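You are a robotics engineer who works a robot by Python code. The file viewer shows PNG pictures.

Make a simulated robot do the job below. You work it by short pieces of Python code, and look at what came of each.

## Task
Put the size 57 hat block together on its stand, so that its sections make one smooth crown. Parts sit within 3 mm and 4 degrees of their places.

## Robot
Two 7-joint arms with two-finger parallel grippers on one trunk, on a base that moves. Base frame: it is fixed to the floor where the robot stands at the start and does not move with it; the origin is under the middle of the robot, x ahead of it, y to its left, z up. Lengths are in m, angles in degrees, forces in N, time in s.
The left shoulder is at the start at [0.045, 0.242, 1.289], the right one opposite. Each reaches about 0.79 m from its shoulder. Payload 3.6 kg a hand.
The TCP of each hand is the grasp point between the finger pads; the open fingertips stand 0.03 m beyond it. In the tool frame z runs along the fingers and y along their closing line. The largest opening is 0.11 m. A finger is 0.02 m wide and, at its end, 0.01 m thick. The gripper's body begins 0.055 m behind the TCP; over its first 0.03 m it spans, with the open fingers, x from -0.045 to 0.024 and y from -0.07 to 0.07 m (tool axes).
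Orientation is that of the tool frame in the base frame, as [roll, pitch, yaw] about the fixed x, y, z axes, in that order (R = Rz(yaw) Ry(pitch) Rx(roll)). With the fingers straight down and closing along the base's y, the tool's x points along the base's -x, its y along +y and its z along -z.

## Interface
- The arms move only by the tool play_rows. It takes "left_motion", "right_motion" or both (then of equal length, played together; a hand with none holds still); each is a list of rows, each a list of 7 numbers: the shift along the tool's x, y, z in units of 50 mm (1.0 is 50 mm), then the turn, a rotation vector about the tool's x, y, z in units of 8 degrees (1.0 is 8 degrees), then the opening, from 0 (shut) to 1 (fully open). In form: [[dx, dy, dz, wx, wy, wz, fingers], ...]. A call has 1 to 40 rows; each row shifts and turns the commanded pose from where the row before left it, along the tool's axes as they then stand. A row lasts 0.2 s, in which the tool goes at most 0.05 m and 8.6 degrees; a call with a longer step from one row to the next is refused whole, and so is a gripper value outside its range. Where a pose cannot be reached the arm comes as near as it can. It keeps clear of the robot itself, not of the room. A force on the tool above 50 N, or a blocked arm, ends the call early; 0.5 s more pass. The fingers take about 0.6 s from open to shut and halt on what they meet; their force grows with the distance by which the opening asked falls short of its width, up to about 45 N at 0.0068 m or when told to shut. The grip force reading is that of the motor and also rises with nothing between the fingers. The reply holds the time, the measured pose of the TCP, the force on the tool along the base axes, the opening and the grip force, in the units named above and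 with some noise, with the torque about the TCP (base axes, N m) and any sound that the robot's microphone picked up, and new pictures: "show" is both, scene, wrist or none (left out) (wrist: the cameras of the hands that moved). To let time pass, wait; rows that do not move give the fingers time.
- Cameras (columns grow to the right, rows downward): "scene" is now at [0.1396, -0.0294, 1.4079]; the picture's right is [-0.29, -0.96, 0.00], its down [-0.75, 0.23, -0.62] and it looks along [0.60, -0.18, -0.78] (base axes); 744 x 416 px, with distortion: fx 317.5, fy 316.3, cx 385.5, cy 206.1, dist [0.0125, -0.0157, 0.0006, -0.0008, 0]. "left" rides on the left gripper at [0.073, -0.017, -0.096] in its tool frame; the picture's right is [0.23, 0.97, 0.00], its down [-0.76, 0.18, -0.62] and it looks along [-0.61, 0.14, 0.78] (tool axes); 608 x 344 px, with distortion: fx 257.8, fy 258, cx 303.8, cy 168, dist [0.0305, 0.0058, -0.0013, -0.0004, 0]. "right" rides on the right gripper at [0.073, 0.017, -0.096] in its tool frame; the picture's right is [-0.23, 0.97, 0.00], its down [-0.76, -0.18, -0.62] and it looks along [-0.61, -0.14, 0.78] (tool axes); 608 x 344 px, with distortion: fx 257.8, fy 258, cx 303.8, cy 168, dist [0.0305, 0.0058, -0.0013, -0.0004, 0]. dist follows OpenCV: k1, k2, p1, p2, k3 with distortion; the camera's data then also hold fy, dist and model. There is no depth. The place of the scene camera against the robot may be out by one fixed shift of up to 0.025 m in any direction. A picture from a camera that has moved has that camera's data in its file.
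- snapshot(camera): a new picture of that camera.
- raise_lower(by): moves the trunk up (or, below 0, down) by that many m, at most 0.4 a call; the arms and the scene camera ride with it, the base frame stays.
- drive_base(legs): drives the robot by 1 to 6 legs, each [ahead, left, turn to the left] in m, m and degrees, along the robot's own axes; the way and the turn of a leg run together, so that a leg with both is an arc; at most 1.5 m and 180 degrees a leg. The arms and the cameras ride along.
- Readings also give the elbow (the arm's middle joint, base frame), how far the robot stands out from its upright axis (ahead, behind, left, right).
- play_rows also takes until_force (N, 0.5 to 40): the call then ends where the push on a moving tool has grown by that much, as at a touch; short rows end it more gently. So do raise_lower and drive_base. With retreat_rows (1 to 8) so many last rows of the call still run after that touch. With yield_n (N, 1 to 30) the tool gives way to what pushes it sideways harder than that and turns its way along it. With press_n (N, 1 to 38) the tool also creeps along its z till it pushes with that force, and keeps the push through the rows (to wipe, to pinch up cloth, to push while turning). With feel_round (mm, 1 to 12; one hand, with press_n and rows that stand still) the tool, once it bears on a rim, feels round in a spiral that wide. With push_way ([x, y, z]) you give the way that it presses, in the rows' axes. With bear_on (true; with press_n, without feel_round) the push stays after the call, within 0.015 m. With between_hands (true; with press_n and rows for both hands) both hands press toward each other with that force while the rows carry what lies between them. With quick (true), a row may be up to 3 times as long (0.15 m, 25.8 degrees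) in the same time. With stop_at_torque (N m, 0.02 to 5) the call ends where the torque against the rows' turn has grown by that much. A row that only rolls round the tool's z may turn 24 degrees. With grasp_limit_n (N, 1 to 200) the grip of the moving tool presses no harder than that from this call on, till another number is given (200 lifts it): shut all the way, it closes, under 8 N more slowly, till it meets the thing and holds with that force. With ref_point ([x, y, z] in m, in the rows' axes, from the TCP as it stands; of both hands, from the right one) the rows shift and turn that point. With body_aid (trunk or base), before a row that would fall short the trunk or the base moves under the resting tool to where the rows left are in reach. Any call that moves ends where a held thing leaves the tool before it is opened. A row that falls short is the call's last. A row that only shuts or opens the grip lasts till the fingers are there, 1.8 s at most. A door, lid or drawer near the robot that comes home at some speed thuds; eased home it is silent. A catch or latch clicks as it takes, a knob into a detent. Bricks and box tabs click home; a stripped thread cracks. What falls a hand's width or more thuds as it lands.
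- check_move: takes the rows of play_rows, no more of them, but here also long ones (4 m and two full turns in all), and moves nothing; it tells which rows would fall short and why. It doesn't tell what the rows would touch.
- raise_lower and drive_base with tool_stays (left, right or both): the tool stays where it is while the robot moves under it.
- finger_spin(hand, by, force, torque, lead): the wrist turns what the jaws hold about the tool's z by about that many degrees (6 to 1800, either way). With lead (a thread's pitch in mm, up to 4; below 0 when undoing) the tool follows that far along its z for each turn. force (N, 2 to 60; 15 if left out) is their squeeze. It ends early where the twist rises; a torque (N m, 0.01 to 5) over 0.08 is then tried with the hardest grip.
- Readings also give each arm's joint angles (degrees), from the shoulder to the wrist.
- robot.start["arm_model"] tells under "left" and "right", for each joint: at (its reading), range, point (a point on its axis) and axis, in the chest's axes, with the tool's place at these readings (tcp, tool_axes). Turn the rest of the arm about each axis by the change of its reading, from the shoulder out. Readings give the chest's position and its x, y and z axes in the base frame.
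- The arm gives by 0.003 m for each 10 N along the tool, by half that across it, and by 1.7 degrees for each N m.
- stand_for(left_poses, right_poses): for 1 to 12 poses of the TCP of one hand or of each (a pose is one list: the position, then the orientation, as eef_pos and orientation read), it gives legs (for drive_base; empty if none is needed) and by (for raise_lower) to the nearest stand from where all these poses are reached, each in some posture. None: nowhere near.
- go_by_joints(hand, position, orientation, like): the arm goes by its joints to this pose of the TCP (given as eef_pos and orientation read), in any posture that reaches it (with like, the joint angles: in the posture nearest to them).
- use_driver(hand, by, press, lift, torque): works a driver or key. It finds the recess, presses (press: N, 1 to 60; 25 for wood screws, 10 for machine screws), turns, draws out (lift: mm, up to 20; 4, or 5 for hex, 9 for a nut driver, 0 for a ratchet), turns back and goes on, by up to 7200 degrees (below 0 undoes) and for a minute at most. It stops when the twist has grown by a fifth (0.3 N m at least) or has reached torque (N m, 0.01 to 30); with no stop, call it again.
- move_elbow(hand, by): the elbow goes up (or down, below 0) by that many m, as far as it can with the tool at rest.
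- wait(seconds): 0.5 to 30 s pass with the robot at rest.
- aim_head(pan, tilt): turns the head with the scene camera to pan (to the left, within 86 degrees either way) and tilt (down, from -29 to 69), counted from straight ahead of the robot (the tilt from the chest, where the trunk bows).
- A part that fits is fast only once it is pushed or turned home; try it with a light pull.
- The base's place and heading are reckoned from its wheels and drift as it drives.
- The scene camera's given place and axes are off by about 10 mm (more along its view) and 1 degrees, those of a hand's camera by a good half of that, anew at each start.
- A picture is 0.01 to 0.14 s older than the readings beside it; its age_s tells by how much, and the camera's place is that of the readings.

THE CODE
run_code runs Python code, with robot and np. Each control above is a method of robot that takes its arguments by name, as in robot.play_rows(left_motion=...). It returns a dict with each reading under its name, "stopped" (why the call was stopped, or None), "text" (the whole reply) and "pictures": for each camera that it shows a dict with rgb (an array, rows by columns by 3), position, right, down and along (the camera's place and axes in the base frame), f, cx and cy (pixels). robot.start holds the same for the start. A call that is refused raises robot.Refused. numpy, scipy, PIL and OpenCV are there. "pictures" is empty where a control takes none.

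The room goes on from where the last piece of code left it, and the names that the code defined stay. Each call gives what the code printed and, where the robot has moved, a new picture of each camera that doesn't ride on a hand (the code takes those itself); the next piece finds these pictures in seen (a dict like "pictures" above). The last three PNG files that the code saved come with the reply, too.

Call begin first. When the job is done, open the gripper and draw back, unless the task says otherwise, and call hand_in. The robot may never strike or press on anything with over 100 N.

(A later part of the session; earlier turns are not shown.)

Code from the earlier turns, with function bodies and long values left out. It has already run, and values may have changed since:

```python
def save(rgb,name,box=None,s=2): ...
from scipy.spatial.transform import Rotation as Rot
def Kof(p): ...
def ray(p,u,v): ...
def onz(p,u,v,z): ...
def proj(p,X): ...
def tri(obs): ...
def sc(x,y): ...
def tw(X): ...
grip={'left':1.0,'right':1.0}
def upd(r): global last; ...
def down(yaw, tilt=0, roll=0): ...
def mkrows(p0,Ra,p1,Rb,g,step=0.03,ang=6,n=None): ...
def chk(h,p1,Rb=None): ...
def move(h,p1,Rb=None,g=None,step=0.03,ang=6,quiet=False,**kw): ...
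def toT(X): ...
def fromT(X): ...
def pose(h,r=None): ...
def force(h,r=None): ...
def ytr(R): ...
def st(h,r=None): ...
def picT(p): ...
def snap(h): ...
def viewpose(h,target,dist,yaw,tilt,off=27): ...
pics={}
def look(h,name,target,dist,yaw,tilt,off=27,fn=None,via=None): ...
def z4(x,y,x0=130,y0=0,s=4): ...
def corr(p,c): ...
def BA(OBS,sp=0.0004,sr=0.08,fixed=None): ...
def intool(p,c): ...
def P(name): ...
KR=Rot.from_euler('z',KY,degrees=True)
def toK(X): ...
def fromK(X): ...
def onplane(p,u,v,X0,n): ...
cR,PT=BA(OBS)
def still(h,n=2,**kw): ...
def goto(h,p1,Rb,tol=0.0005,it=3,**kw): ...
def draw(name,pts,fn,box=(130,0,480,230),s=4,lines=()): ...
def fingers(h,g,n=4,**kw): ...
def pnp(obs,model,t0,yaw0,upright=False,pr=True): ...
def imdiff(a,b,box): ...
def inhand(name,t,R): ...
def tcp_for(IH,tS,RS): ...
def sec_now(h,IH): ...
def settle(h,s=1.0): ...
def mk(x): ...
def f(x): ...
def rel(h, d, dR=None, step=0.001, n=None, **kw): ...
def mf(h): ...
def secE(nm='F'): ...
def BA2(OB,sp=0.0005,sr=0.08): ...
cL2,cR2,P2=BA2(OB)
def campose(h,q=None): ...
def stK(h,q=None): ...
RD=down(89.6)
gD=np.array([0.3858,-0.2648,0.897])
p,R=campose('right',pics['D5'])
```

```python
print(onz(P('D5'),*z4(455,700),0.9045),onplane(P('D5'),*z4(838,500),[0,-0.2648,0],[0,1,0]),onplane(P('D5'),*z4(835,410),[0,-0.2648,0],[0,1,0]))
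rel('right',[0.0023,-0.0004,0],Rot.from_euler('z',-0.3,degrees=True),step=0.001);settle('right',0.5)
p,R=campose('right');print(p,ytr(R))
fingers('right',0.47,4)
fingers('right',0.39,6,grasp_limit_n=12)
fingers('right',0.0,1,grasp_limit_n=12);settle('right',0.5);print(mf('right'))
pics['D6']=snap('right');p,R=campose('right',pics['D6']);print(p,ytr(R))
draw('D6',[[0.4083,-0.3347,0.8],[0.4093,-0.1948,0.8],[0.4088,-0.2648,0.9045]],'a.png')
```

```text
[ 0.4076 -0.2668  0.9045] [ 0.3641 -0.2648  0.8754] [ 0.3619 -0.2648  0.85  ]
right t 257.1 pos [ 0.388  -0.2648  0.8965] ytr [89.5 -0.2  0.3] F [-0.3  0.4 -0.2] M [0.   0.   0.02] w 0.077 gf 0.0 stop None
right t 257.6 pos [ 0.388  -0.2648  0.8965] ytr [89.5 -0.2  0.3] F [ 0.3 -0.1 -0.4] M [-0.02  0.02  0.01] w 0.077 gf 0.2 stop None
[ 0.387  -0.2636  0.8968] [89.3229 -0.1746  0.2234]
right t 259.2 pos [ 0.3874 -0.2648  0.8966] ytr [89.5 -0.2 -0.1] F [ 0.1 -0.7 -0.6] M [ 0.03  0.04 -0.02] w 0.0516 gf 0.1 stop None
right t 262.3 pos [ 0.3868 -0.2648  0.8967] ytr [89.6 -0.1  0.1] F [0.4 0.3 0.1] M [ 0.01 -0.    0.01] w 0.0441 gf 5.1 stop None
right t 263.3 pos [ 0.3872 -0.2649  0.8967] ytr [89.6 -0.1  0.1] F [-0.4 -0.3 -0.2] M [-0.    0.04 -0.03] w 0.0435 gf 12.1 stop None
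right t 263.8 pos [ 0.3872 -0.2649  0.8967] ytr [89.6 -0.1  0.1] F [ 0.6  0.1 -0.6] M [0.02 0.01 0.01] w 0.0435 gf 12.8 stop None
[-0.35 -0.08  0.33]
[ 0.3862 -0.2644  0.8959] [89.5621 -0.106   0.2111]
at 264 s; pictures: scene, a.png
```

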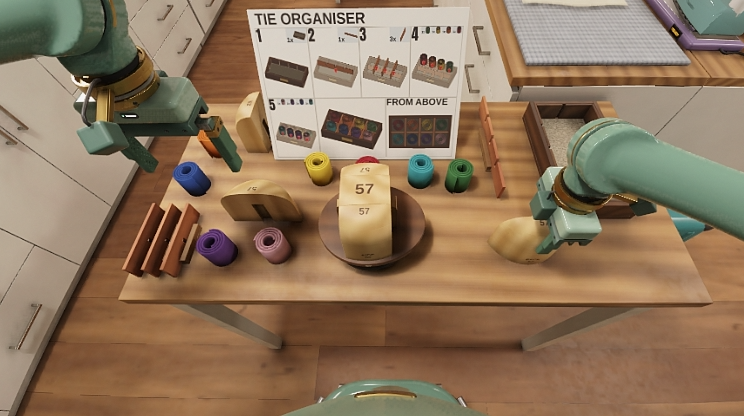

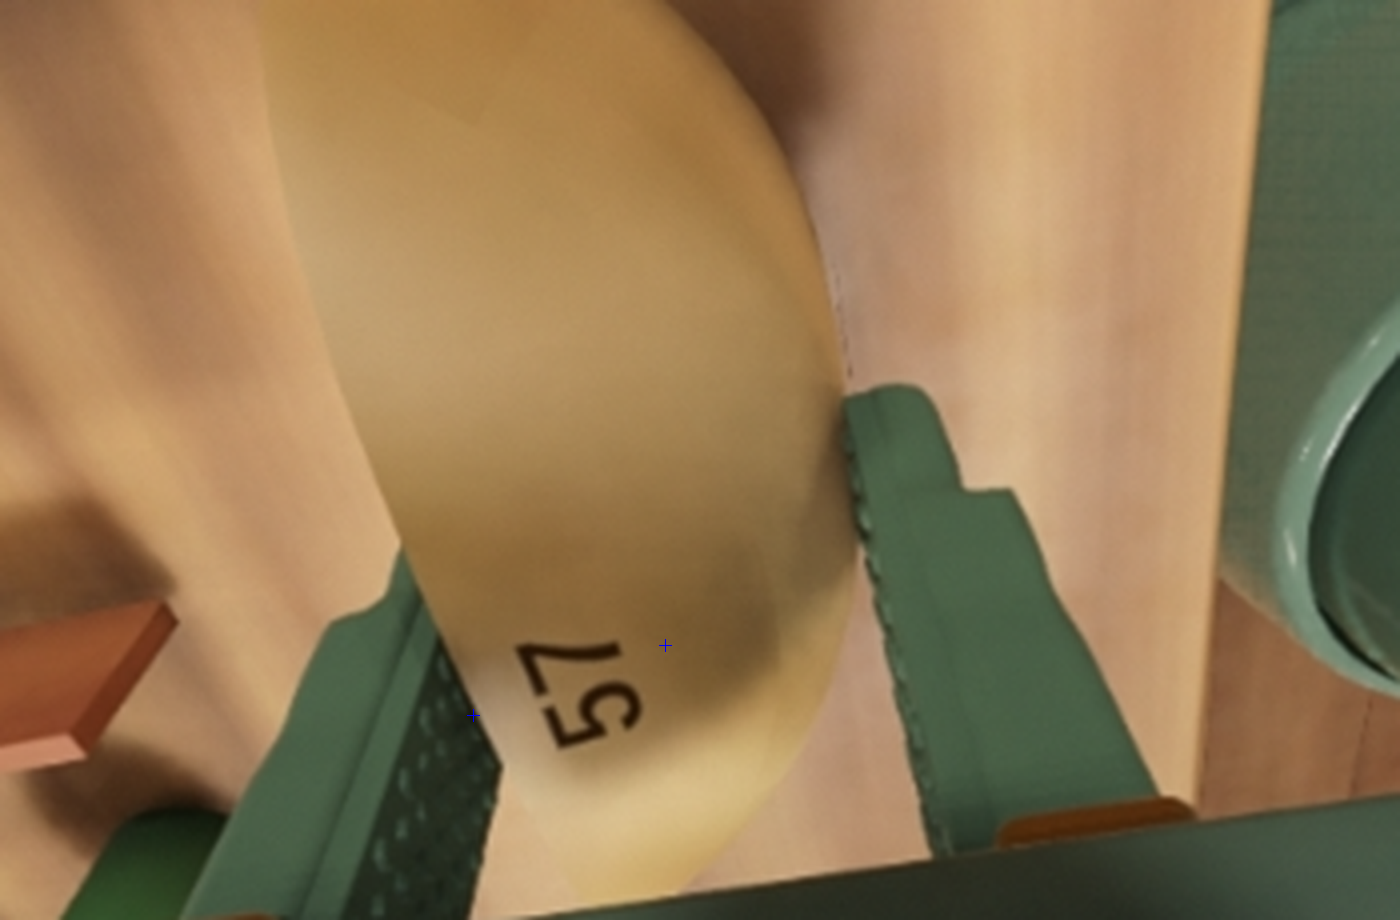

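```python
BOXD=(252,155,296,192)
fingers('right',0.0,1,grasp_limit_n=30);settle('right',0.5)
pics['D7']=snap('right');print(imdiff(pics['D6'],pics['D7'],BOXD))
pD,RgD=pose('right')
for dz in (0.004,0.010,0.02):
    move('right',pD+[0,0,dz],RgD,step=0.002);settle('right',1.0)
    pics['D8']=snap('right');print(mf('right'),imdiff(pics['D6'],pics['D8'],BOXD))
save(pics['D8']['rgb'],'a.png',(130,0,480,230),4)
```

```text
right t 264.5 pos [ 0.3867 -0.2649  0.8967] ytr [89.6 -0.1  0.1] F [ 1.2  0.3 -0.7] M [-0.01  0.02 -0.01] w 0.0434 gf 26.5 stop None
right t 265.0 pos [ 0.3867 -0.2649  0.8967] ytr [89.6 -0.1  0.1] F [-0.5 -0.2  0.5] M [0.02 0.02 0.02] w 0.0434 gf 25.9 stop None
(0.1, -0.01, 1.0)
right t 266.0 pos [ 0.388  -0.2656  0.9003] ytr [89.6 -0.1  0.2] F [ 0.4  0.5 -1.9] M [-0.03 -0.01  0.  ] w 0.0434 gf 25.8 stop None
right t 267.0 pos [ 0.388  -0.2656  0.9003] ytr [89.6 -0.1  0.1] F [ 0.4  0.7 -1.9] M [-0.01  0.07 -0.01] w 0.0434 gf 26.0 stop None
[ 0.02 -0.19 -2.  ] (0.11, -0.01, 1.0)
right t 268.3 pos [ 0.3869 -0.2655  0.9085] ytr [89.7 -0.1  0.1] F [ 0.1  0.4 -2. ] M [ 0.    0.04 -0.01] w 0.0434 gf 26.3 stop None
right t 269.3 pos [ 0.3862 -0.2641  0.9072] ytr [89.6 -0.1  0.1] F [ 0.2  0.9 -2.4] M [0.01 0.03 0.02] w 0.0434 gf 26.0 stop None
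[-0.16 -0.08 -2.12] (0.11, -0.01, 1.0)
right t 270.7 pos [ 0.3869 -0.2641  0.9168] ytr [89.6 -0.1  0.1] F [-0.3  0.1 -1.4] M [-0.   -0.02 -0.03] w 0.0434 gf 26.2 stop None
right t 271.7 pos [ 0.3868 -0.2642  0.9167] ytr [89.6 -0.1  0.1] F [ 0.3 -0.1 -2.2] M [-0.02  0.    0.02] w 0.0434 gf 26.5 stop None
[ 0.01 -0.22 -2.24] (0.13, -0.02, 1.0)
at 272 s; pictures: scene, a.png
```

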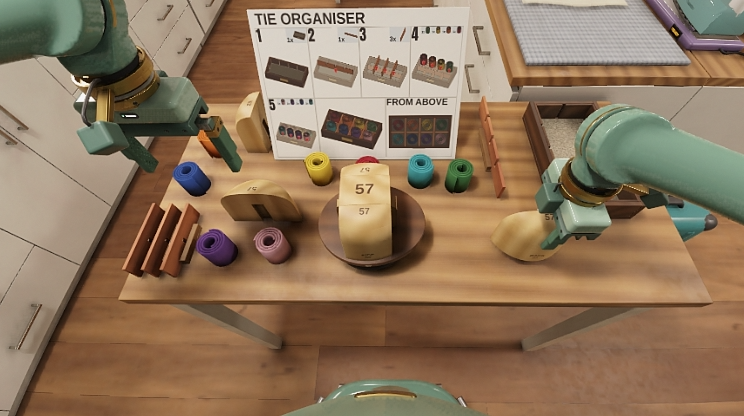

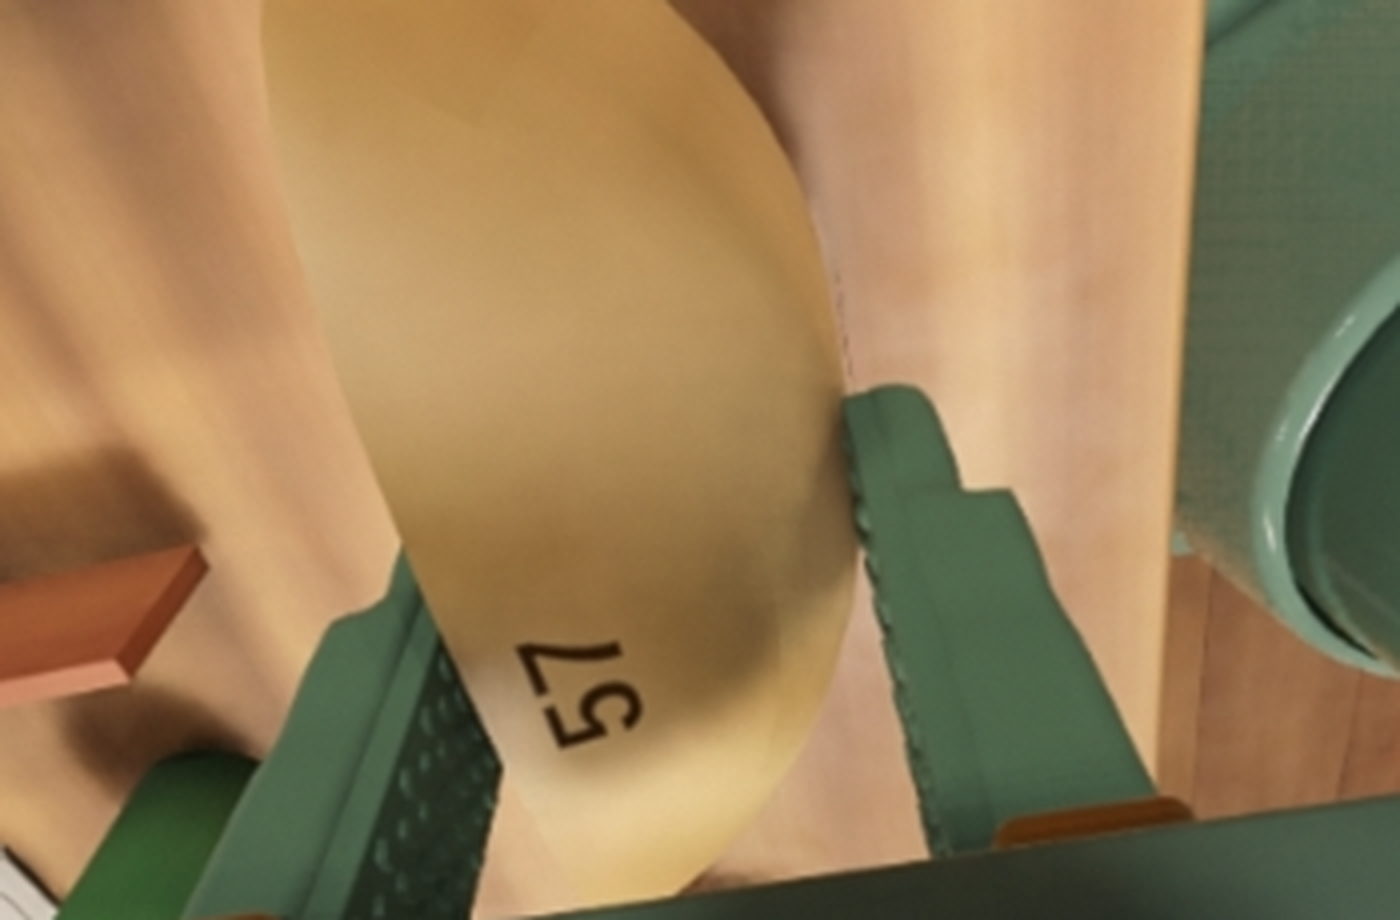

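```python
fingers('right',0.0,1,grasp_limit_n=200);settle('right',0.5)
print(imdiff(pics['D6'],snap('right'),BOXD))
p6,R6=campose('right',pics['D6'])
tS=np.array([0.4079,-0.2648,0.8005]);RS=Rot.from_euler('z',179.6,degrees=True)
IHD=(R6.inv().apply(tS-p6),R6.inv()*RS);print(IHD[0])
def secK(h,IH,q=None,ref=0):
    p,R=campose(h,q);t=p+R.apply(IH[0]);RR=KR.inv()*R*IH[1]
    e=RR.as_euler('ZYX',degrees=True)
    print('section in key',(toK(t)*1000).round(1),'ypr',e.round(2));return toK(t),RR
RSt=KR*Rot.from_euler('z',90,degrees=True)
pT,RT=tcp_for(IHD,fromK([0,0.04+0.016,0.078]),RSt);print(pT,ytr(RT))
print(chk('left',[0.425,0.29,1.01],down(-85,32)))
move('left',[0.425,0.29,1.01],down(-85,32))
p,R=pose('right')
move('right',[p[0],p[1],1.0],R,step=0.015)
print(chk('right',[pT[0],-0.12,1.085],RT))
move('right',[pT[0],-0.12,1.085],RT,step=0.015,ang=4);settle('right',0.5)
print(imdiff(pics['D6'],snap('right'),BOXD),chk('right',[pT[0],pT[1],1.085],RT))
```

```text
right t 272.3 pos [ 0.3873 -0.2642  0.9167] ytr [89.6 -0.1  0.2] F [-0.5  1.  -1.6] M [0.01 0.02 0.02] w 0.0434 gf 44.3 stop None
right t 272.8 pos [ 0.3873 -0.2642  0.9167] ytr [89.6 -0.1  0.2] F [ 0.2  0.2 -2. ] M [-0.01  0.03 -0.02] w 0.0434 gf 44.0 stop None
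(0.29, -0.09, 0.99)
[ 0.0001 -0.0221  0.0953]
[0.4211 0.1134 1.0354] [ 1.6121 -0.106   0.2111]
every row is in reach
left t 276.3 pos [0.4246 0.2895 1.0093] ytr [-84.8  32.2   0. ] F [1.1 0.8 0.1] M [-0.04 -0.    0.02] w 0.1098 gf 0.0 stop None
right t 278.0 pos [ 0.3863 -0.265   0.9999] ytr [89.6 -0.1  0.2] F [ 0.3 -0.1 -2.3] M [-0.   -0.02 -0.01] w 0.0434 gf 43.4 stop None
every row is in reach
right t 282.8 pos [ 0.4216 -0.1208  1.0869] ytr [ 1.5 -0.   0.3] F [-0.3  0.1 -2. ] M [ 0.01 -0.03  0.03] w 0.0434 gf 44.4 stop None
right t 283.3 pos [ 0.4216 -0.121   1.0869] ytr [ 1.5 -0.   0.4] F [ 0.3 -0.3 -1.4] M [-0.01 -0.05  0.01] w 0.0434 gf 44.1 stop None
(0.37, -0.07, 0.81) every row is in reach
at 283 s; pictures: scene
```

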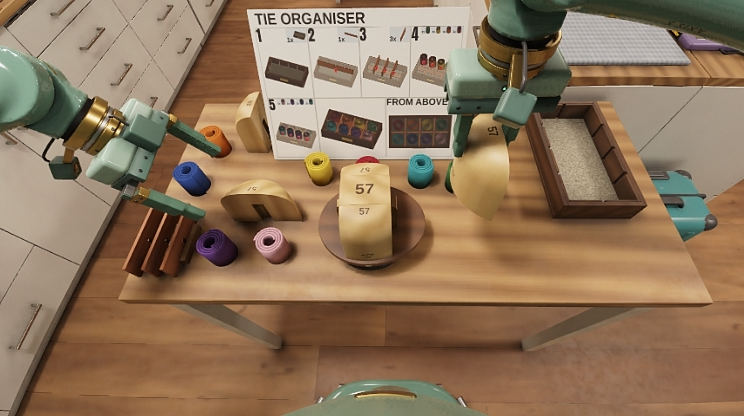

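```python
move('right',[pT[0],pT[1]+0.002,1.085],RT,step=0.015)
move('right',pT,RT,step=0.005,until_force=4);settle('right',0.6)
pics['B1']=snap('right');print(imdiff(pics['D6'],pics['B1'],BOXD));secK('right',IHD,pics['B1'])
pics['B1L']=snap('left')
def secpts(IH,h,q,L=0.07):
    p,R=campose(h,q);t=p+R.apply(IH[0]);return t+(R*IH[1]).apply([[0,L,0],[0,-L,0],[0,0,0.1045]])
draw('B1L',list(secpts(IHD,'right',pics['B1']))+[P2[n] for n in('LboF','LboN','LtoF','LtoN','SboL')],'a.png')
draw('B1',[PT[n] for n in('tNL','tFL')],'b.png')
```

```text
right t 286.8 pos [0.4228 0.1172 1.0853] ytr [ 1.5 -0.   0.2] F [ 0.3 -0.3 -1.9] M [-0.01 -0.   -0.03] w 0.0434 gf 44.4 stop None
right t 289.4 pos [0.4196 0.1134 1.0347] ytr [ 1.5 -0.   0.2] F [-0.1  0.5 -2.6] M [-0.   -0.02  0.  ] w 0.0434 gf 44.3 stop None
right t 290.0 pos [0.4198 0.1134 1.0348] ytr [ 1.5 -0.   0.2] F [-0.5 -0.1 -1.5] M [ 0.05 -0.01  0.  ] w 0.0434 gf 43.7 stop None
(0.41, -0.06, 0.81)
section in key [-1.9 54.8 77.5] ypr [90.    0.01 -0.03]
at 290 s; pictures: scene, a.png, b.png
```

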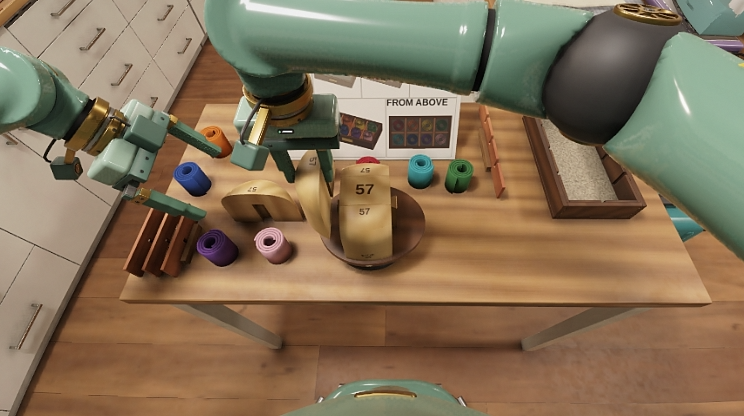

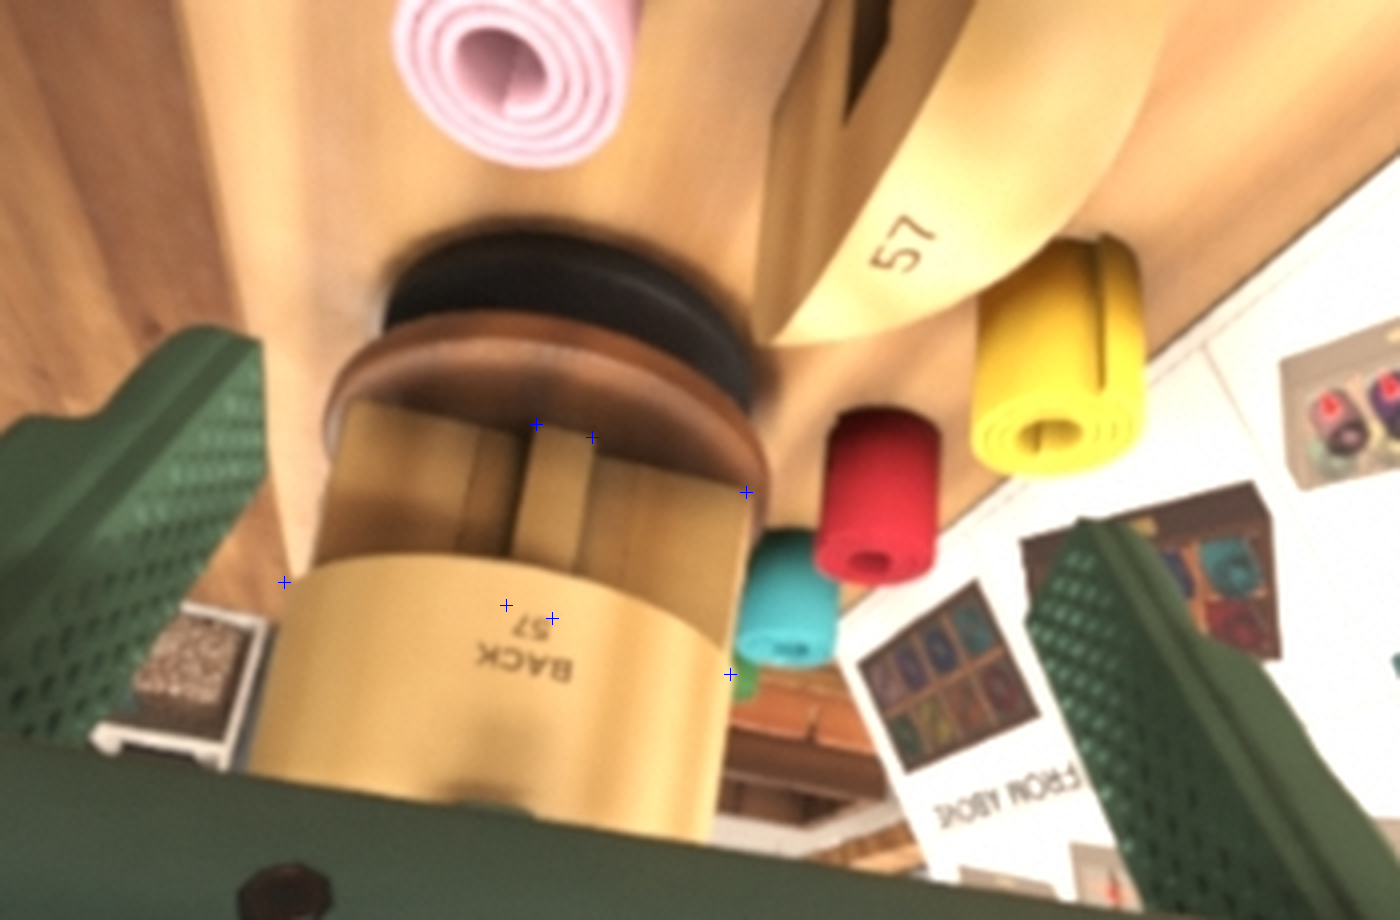

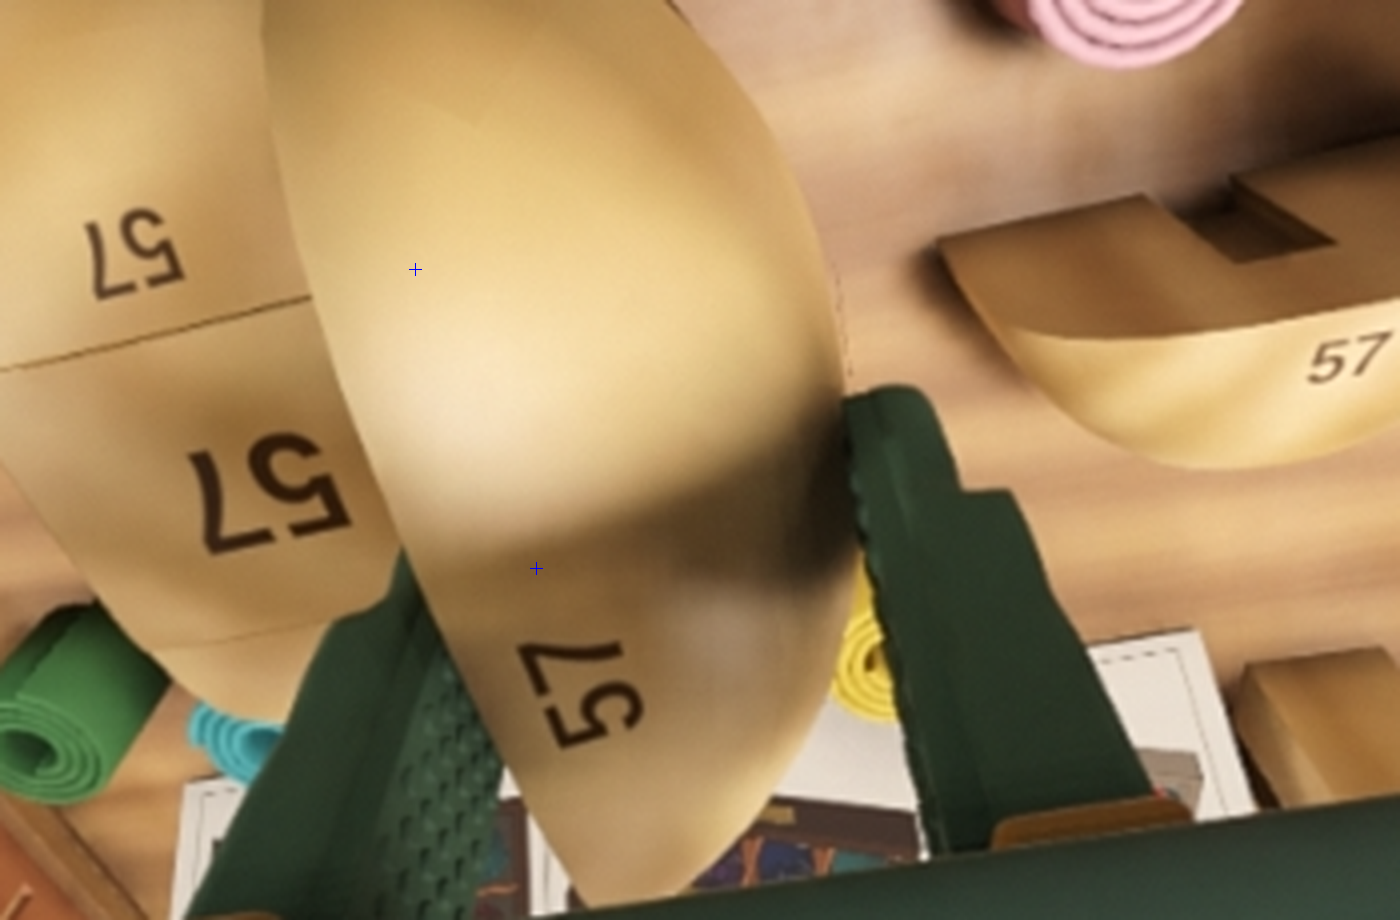

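```python
rel('right',KR.apply([0.0019,-0.010,-0.003]),step=0.002);settle('right',0.6);t,_=secK('right',IHD)
rel('right',KR.apply([-t[0]*0.7,-(t[1]-0.040)-0.003,0]),step=0.0005,until_force=2);settle('right',0.6);print(mf('right'))
pics['B2']=snap('right');print(imdiff(pics['D6'],pics['B2'],BOXD));secK('right',IHD,pics['B2'])
pics['B2L']=snap('left')
draw('B2L',list(secpts(IHD,'right',pics['B2'])),'a.png',box=(190,80,340,200),s=9)
```

```text
right t 291.7 pos [0.4215 0.1019 1.0311] ytr [ 1.7 -0.   0.2] F [-0.5  0.3 -2. ] M [ 0.01 -0.    0.01] w 0.0434 gf 44.1 stop None
right t 292.3 pos [0.4217 0.1018 1.0311] ytr [ 1.6 -0.1  0.1] F [-0.4  0.7 -3.4] M [ 0.03  0.01 -0.01] w 0.0434 gf 44.2 stop None
section in key [-1.  44.3 74.6] ypr [89.97  0.04  0.11]
right t 295.7 pos [0.422  0.0969 1.031 ] ytr [ 1.6 -0.1  0.2] F [-0.2 -0.2 -2. ] M [0.08 0.02 0.05] w 0.0434 gf 44.0 stop stopped in row 15 (right hand): the force on the tool changed by as much as was asked; the commanded pose now lies on the row's line, as far along as the tool got
right t 296.3 pos [0.4215 0.0967 1.031 ] ytr [1.6 0.1 0.4] F [ 1.2  2.8 -1.6] M [ 0.11 -0.03  0.05] w 0.0434 gf 44.3 stop None
[ 0.27  0.9  -2.1 ]
(0.44, -0.07, 0.8)
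section in key [ 1.2 40.1 74.9] ypr [90.05 -0.23 -0.14]
at 296 s; pictures: scene, a.png
```

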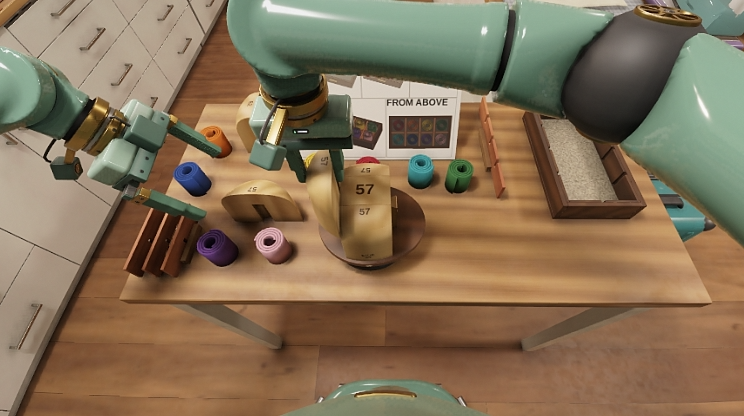

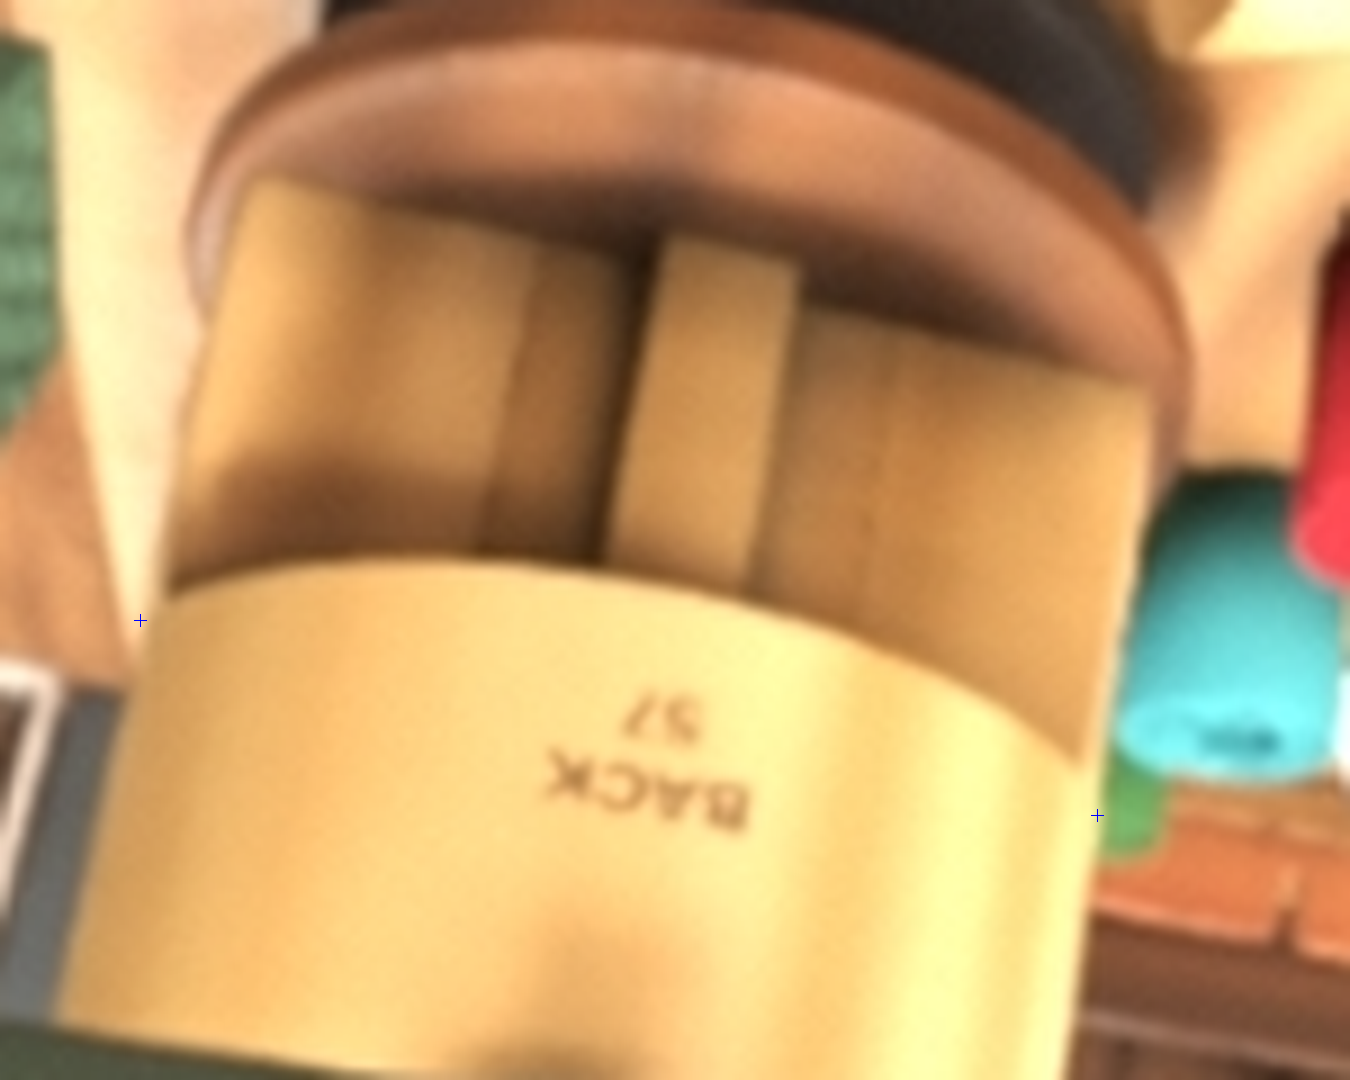

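```python
def onK(name,uv,y): return (toK(onplane(P(name),*uv,fromK([0,y,0]),KR.apply([0,1,0])))*1000).round(1)
z9=lambda x,y:z4(x,y,190,80,9)
for n,xy,y in [('wall N',(252,175),.04),('wall F',(1147,392),.04),('sec N',(122,720),.04),('sec N',(56,1010),.04),('sec F',(1090,880),.04),('sec F',(1068,1060),.04),('rail N',(668,235),.051),('rail F',(801,264),.051),('label',(648,790),.0865),('label57',(664,715),.0865)]:
    print(n,onK('B2L',z9(*xy),y))
```

```text
wall N [-70.   40.    1.4]
wall F [71.5 40.   1.3]
sec N [-67.7  40.   89.7]
sec N [-66.   40.  130.8]
sec F [71.2 40.  85.5]
sec F [ 71.   40.  113.5]
rail N [-8.5 51.   1. ]
rail F [12.  51.   0.3]
label [  2.1  86.5 100.9]
label57 [ 2.4 86.5 90.7]
at 296 s; pictures: none, as the robot has not moved
```

```python
r=rel('right',KR.apply([-0.0008,-0.0002,-0.020]),step=0.001,until_force=5)
settle('right',0.6);print(mf('right'))
pics['B3']=snap('right');print(imdiff(pics['D6'],pics['B3'],BOXD));t,_=secK('right',IHD,pics['B3'])
if not r['stopped']:
    r=rel('right',KR.apply([0,0,0.042-t[2]]),step=0.001,until_force=5)
    settle('right',0.6);print(mf('right'))
    pics['B3']=snap('right');print(imdiff(pics['D6'],pics['B3'],BOXD));t,_=secK('right',IHD,pics['B3'])
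pics['B3L']=snap('left')
draw('B3L',list(secpts(IHD,'right',pics['B3'])),'a.png',box=(190,80,340,200),s=9)
draw('B3',[],'b.png')
```

```text
right t 300.8 pos [0.4221 0.0972 1.0112] ytr [ 1.6 -0.2  0.6] F [-0.2  3.3 -1.4] M [ 0.11 -0.01  0.05] w 0.0434 gf 43.7 stop None
right t 301.4 pos [0.4222 0.0973 1.0111] ytr [ 1.6 -0.2  0.5] F [ 0.1  1.6 -2.7] M [0.13 0.02 0.03] w 0.0434 gf 44.3 stop None
[-0.02  2.52 -1.83]
(0.49, -0.09, 0.8)
section in key [-0.5 40.1 52.5] ypr [89.98 -0.24  0.17]
right t 303.9 pos [0.4226 0.096  0.9985] ytr [ 1.5 -0.2  0.3] F [-0.6  0.6 -2.1] M [ 0.01 -0.    0.  ] w 0.0434 gf 44.1 stop None
right t 304.5 pos [0.4225 0.096  0.9987] ytr [ 1.5 -0.2  0.3] F [ 0.5 -0.1 -2. ] M [0.03 0.01 0.  ] w 0.0434 gf 43.8 stop None
[-0.26 -0.16 -2.02]
(0.49, -0.1, 0.8)
section in key [-0.9 40.1 41.5] ypr [89.84 -0.    0.08]
at 304 s; pictures: scene, a.png, b.png
```

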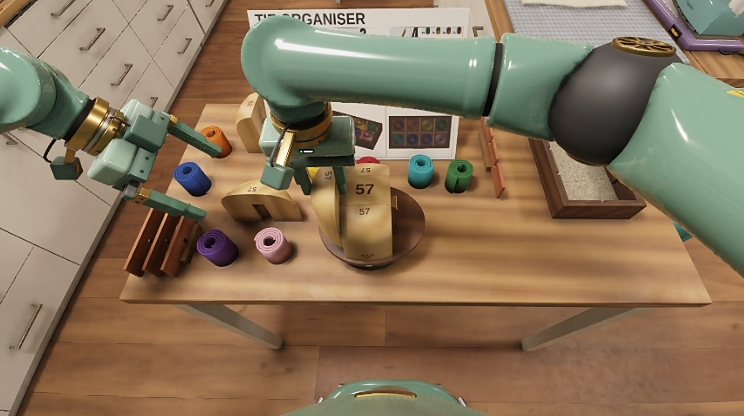

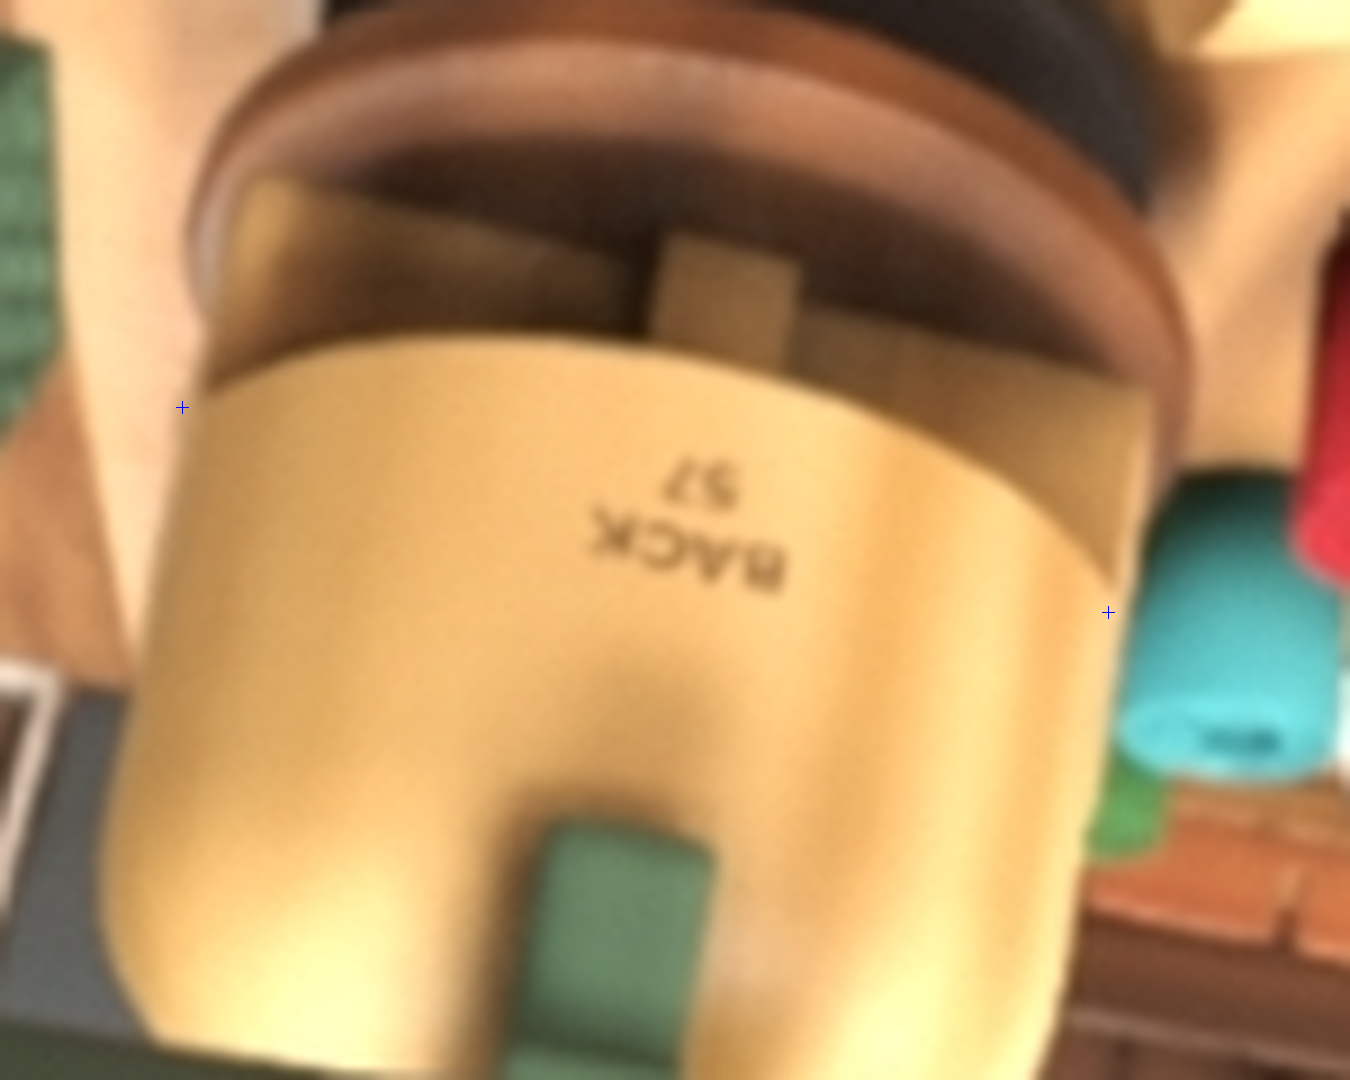

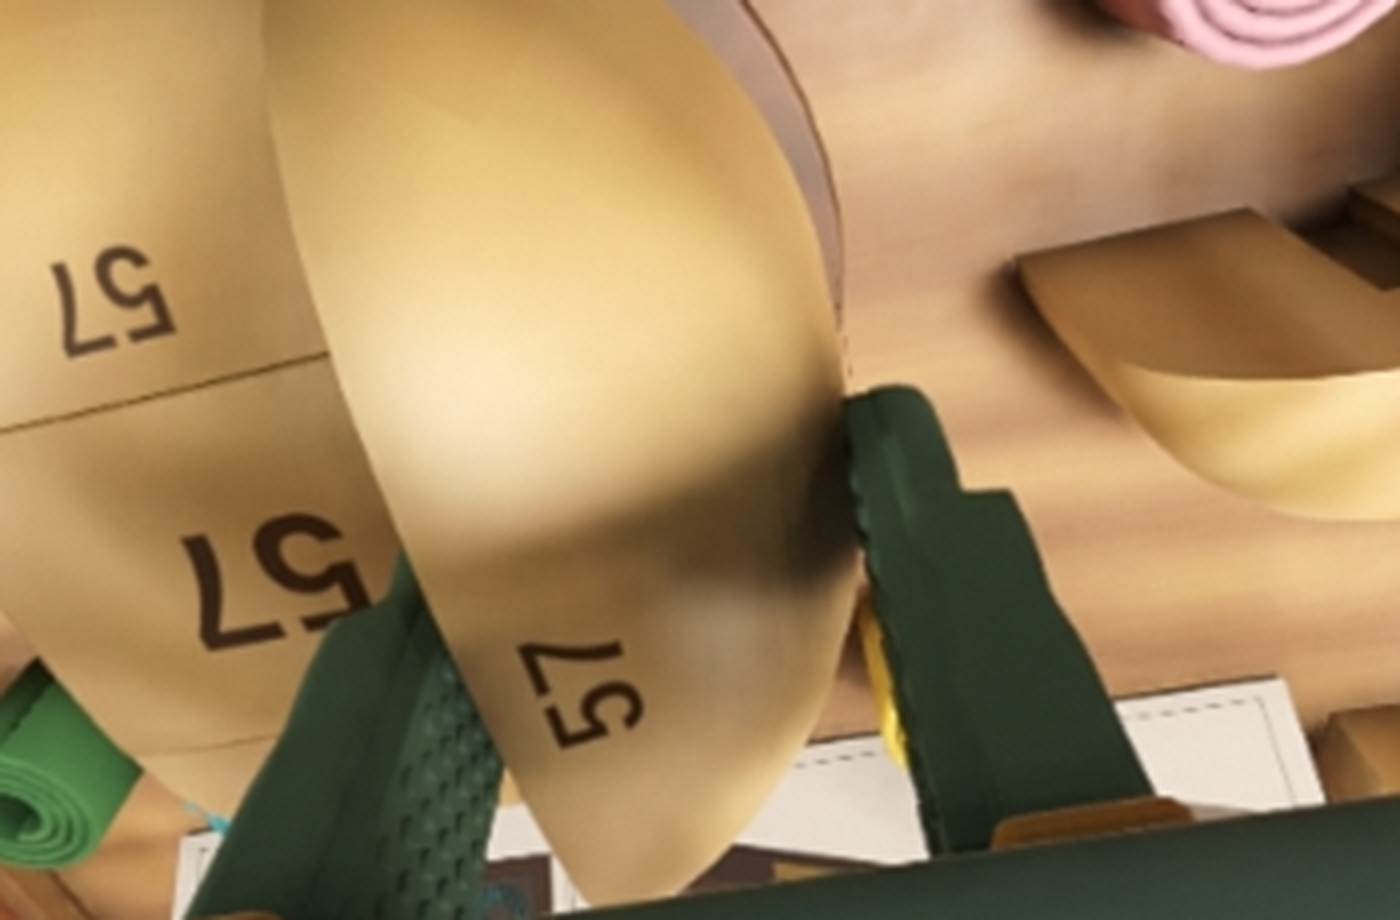

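```python
grip['right']=0.37
r=upd(robot.play_rows(right_motion=[[0,0,0,0,0,0,g] for g in (0.35,0.37,0.385,0.395,0.405,0.415,0.43,0.45,0.45,0.45)]));grip['right']=0.45
print(r['text'])
pics['B4']=snap('right');pics['B4L']=snap('left')
draw('B4L',[],'a.png',box=(190,80,340,200),s=9)
draw('B4',[],'b.png')
```

```text
time: 307.0
left_eef_pos: [0.4589, -0.0276, 1.009]
left_orientation: [180.0, 32.0, 123.7]
left_contact_force: [-0.4, 0.6, 0.3]
left_mean force: [-0.08, -0.03, 0.01]
left_moment: [-0.01, -0.01, 0.0]
left_width: 0.1098
left_finger_force: 0.1
left_joint angles: [65.1, 68.4, -76.7, 102.3, 124.8, -71.3, -41.3]
left_elbow: [0.121, 0.0542, 1.234]
right_eef_pos: [0.5473, -0.1986, 0.9989]
right_orientation: [179.6, -0.3, -150.1]
right_contact_force: [0.3, -0.7, -0.6]
right_mean force: [0.02, 0.07, -0.85]
right_moment: [0.01, -0.02, -0.04]
right_width: 0.0497
right_finger_force: 0.0
right_joint angles: [77.3, -5.8, -88.3, 72.4, 107.4, -106.7, 110.9]
right_elbow: [0.6035, -0.4832, 1.2073]
right joints allow a turn about the tool's z of: [90.0, -280.0]
trunk travel left (down, up): [-0.409, 0.354]
robot x, y, heading: [0.2213, -0.4838, 28.4]
stands out: [0.501, 0.301, 0.59, 0.3]
chest position: [0.2413, -0.4738, 1.2955]
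chest axes: [[0.8749, 0.4794, -0.0683], [-0.4806, 0.877, -0.0002], [0.0598, 0.033, 0.9977]]
head pan, tilt: [0.0, 58.0]
at 307 s; pictures: scene, a.png, b.png
```

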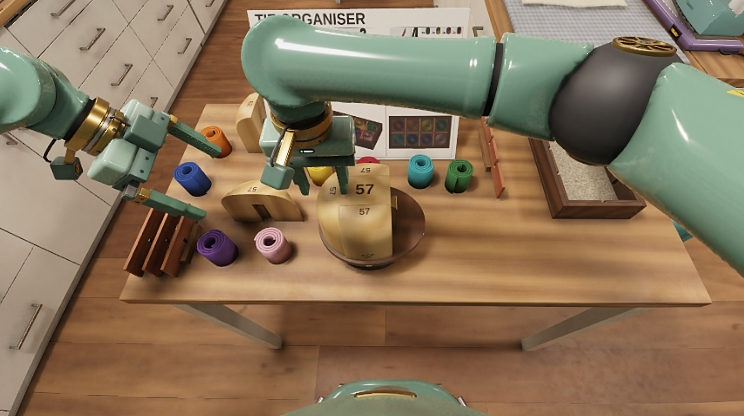

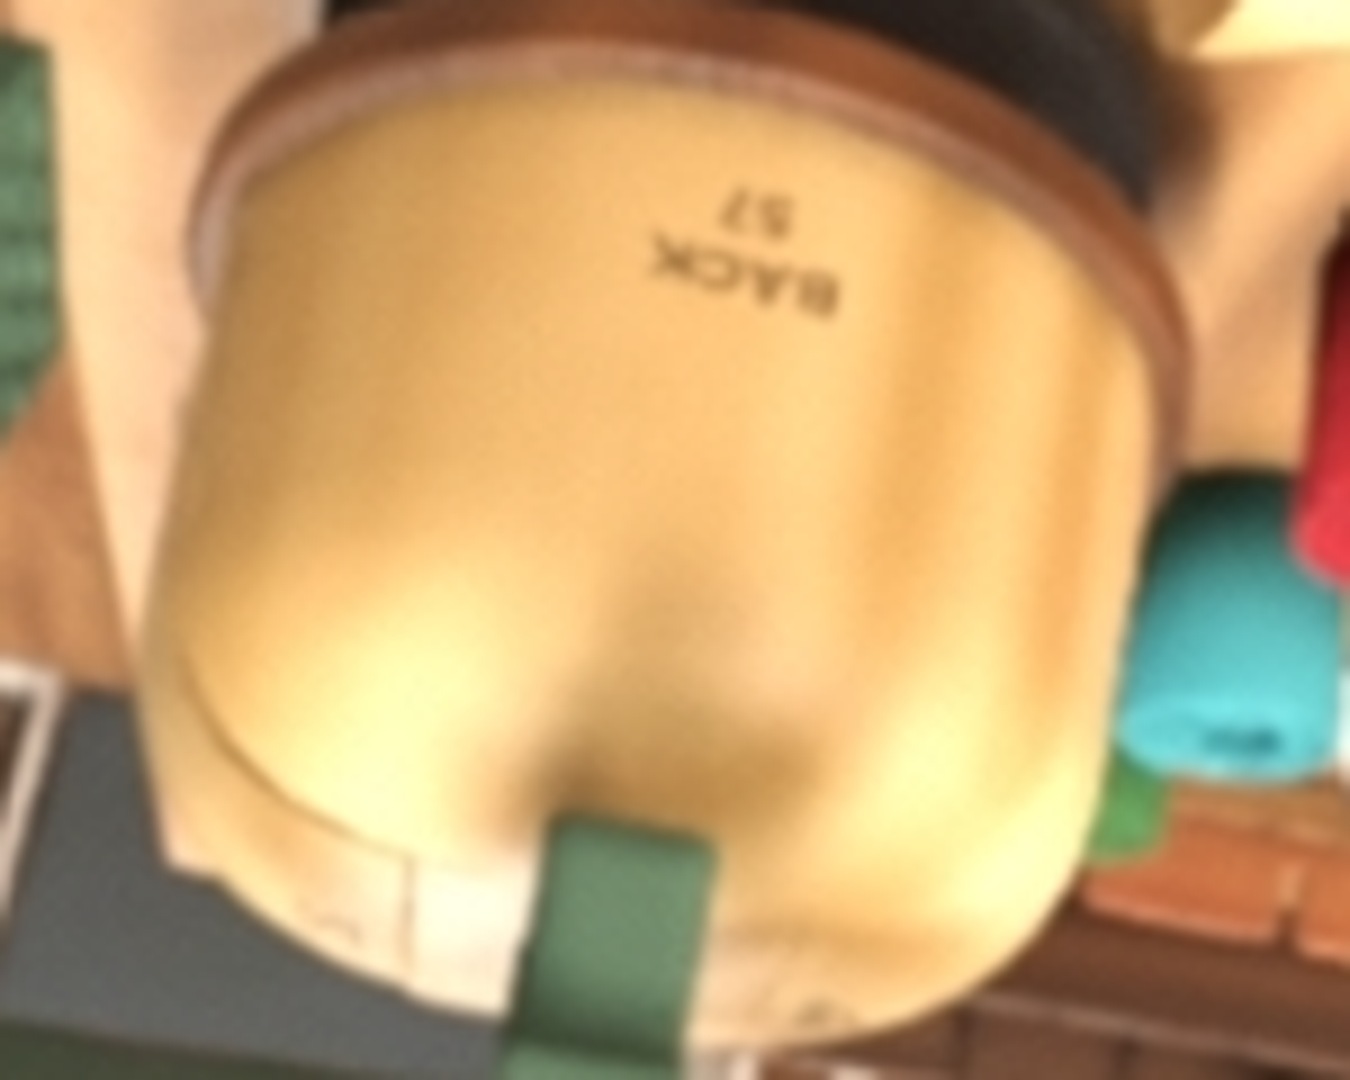

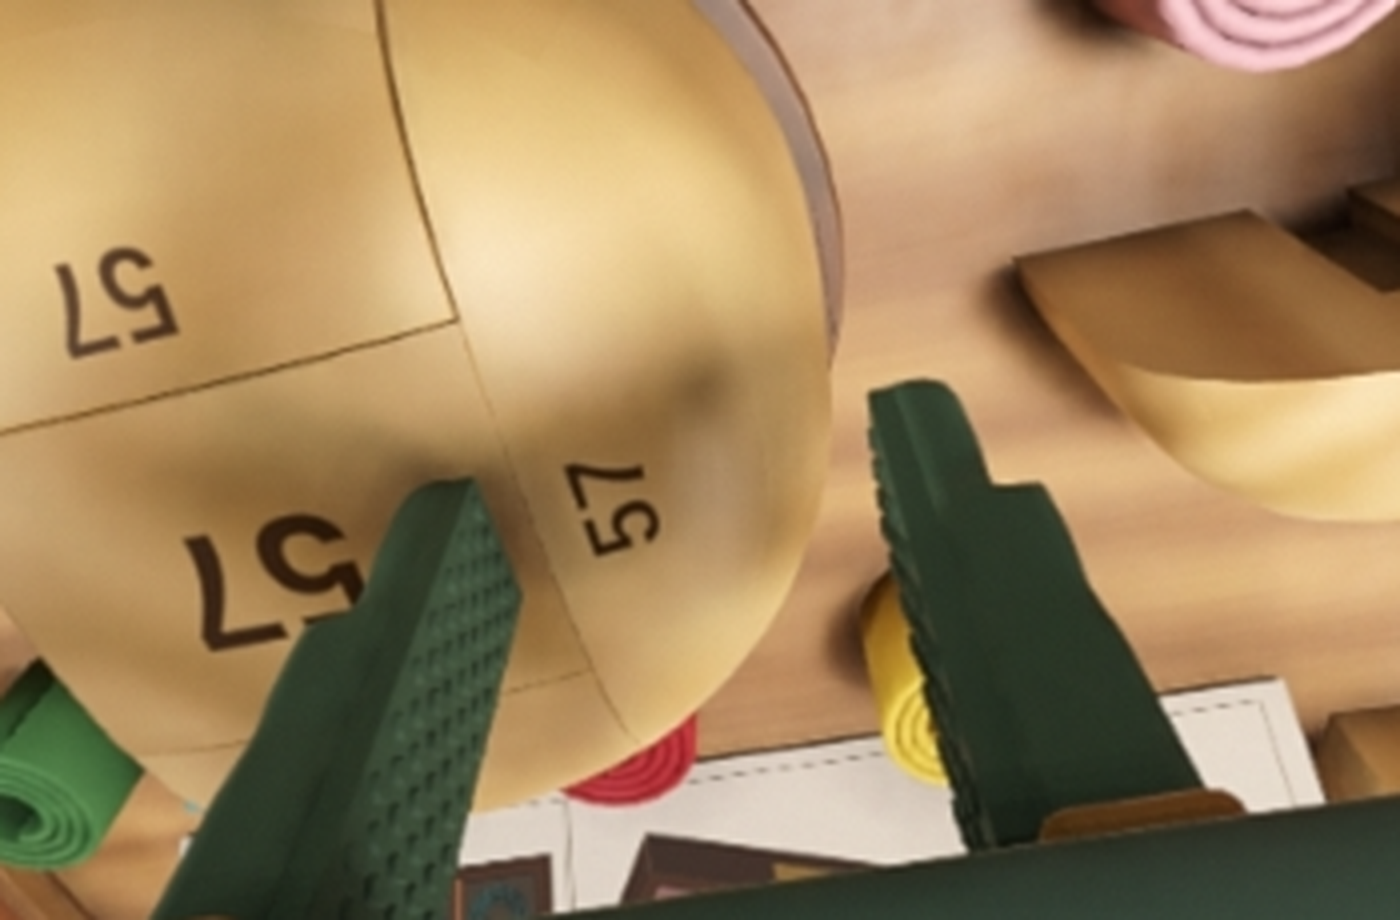

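```python
rel('right',[0,0,0.06],step=0.015)
fingers('right',1.0,3)
move('right',[0.42,-0.2,1.07],down(50,15))
move('right',[0.42,-0.28,1.02],down(85,32))
for xy in [(936,243),(1144,194),(1229,177)]: print('R',onz(P('B1'),*z4(*xy),0.8005))
for xy in [(1240,263),(1339,241)]: print('R',onz(P('B1'),*z4(*xy),0.868))
for xy in [(1015,260),(1251,208),(1347,187)]: print('R',onz(P('B4'),*z4(*xy),0.8005))
for xy in [(246,211),(803,342),(488,268),(582,291)]: print('L',onz(P('LC1'),*z4(*xy),0.8005))
for xy in [(442,429),(546,451)]: print('L',onz(P('LC1'),*z4(*xy),0.868))
gC=np.array([0.4595+0.024,0.2495,0.897])
for yw in(90,-90):
    print(yw,chk('left',gC+[0,0,0.1],down(yw)))
```

```text
right t 308.5 pos [0.422  0.0978 1.0608] ytr [ 1.5 -0.3  0.4] F [ 0.7  0.2 -0.6] M [ 0.03 -0.01 -0.01] w 0.0497 gf 0.0 stop None
right t 310.3 pos [0.4207 0.0975 1.0599] ytr [ 1.5 -0.2  0.2] F [ 0.6 -0.1 -0.1] M [-0.   -0.02  0.01] w 0.1099 gf 0.0 stop None
right t 312.8 pos [ 0.4226 -0.2     1.0713] ytr [50.5 14.9  0.3] F [ 0.4 -0.2  0.9] M [-0.02  0.02  0.01] w 0.1099 gf 0.0 stop None
right t 314.8 pos [ 0.4186 -0.2804  1.0182] ytr [84.8 32.1 -0.4] F [-0.3 -0.1  0. ] M [ 0.03 -0.04  0.01] w 0.1099 gf 0.1 stop None
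R [0.4583 0.178  0.8005]
R [0.4573 0.2379 0.8005]
R [0.4579 0.2612 0.8005]
R [0.4568 0.2386 0.868 ]
R [0.4565 0.2604 0.868 ]
R [0.4567 0.1784 0.8005]
R [0.4566 0.2384 0.8005]
R [0.4566 0.2614 0.8005]
L [0.4594 0.1781 0.8005]
L [0.4604 0.3212 0.8005]
L [0.4596 0.2372 0.8005]
L [0.46   0.2615 0.8005]
L [0.4588 0.239  0.868 ]
L [0.459  0.2613 0.868 ]
90 every row is in reach
-90 every row is in reach
at 315 s; pictures: scene
```

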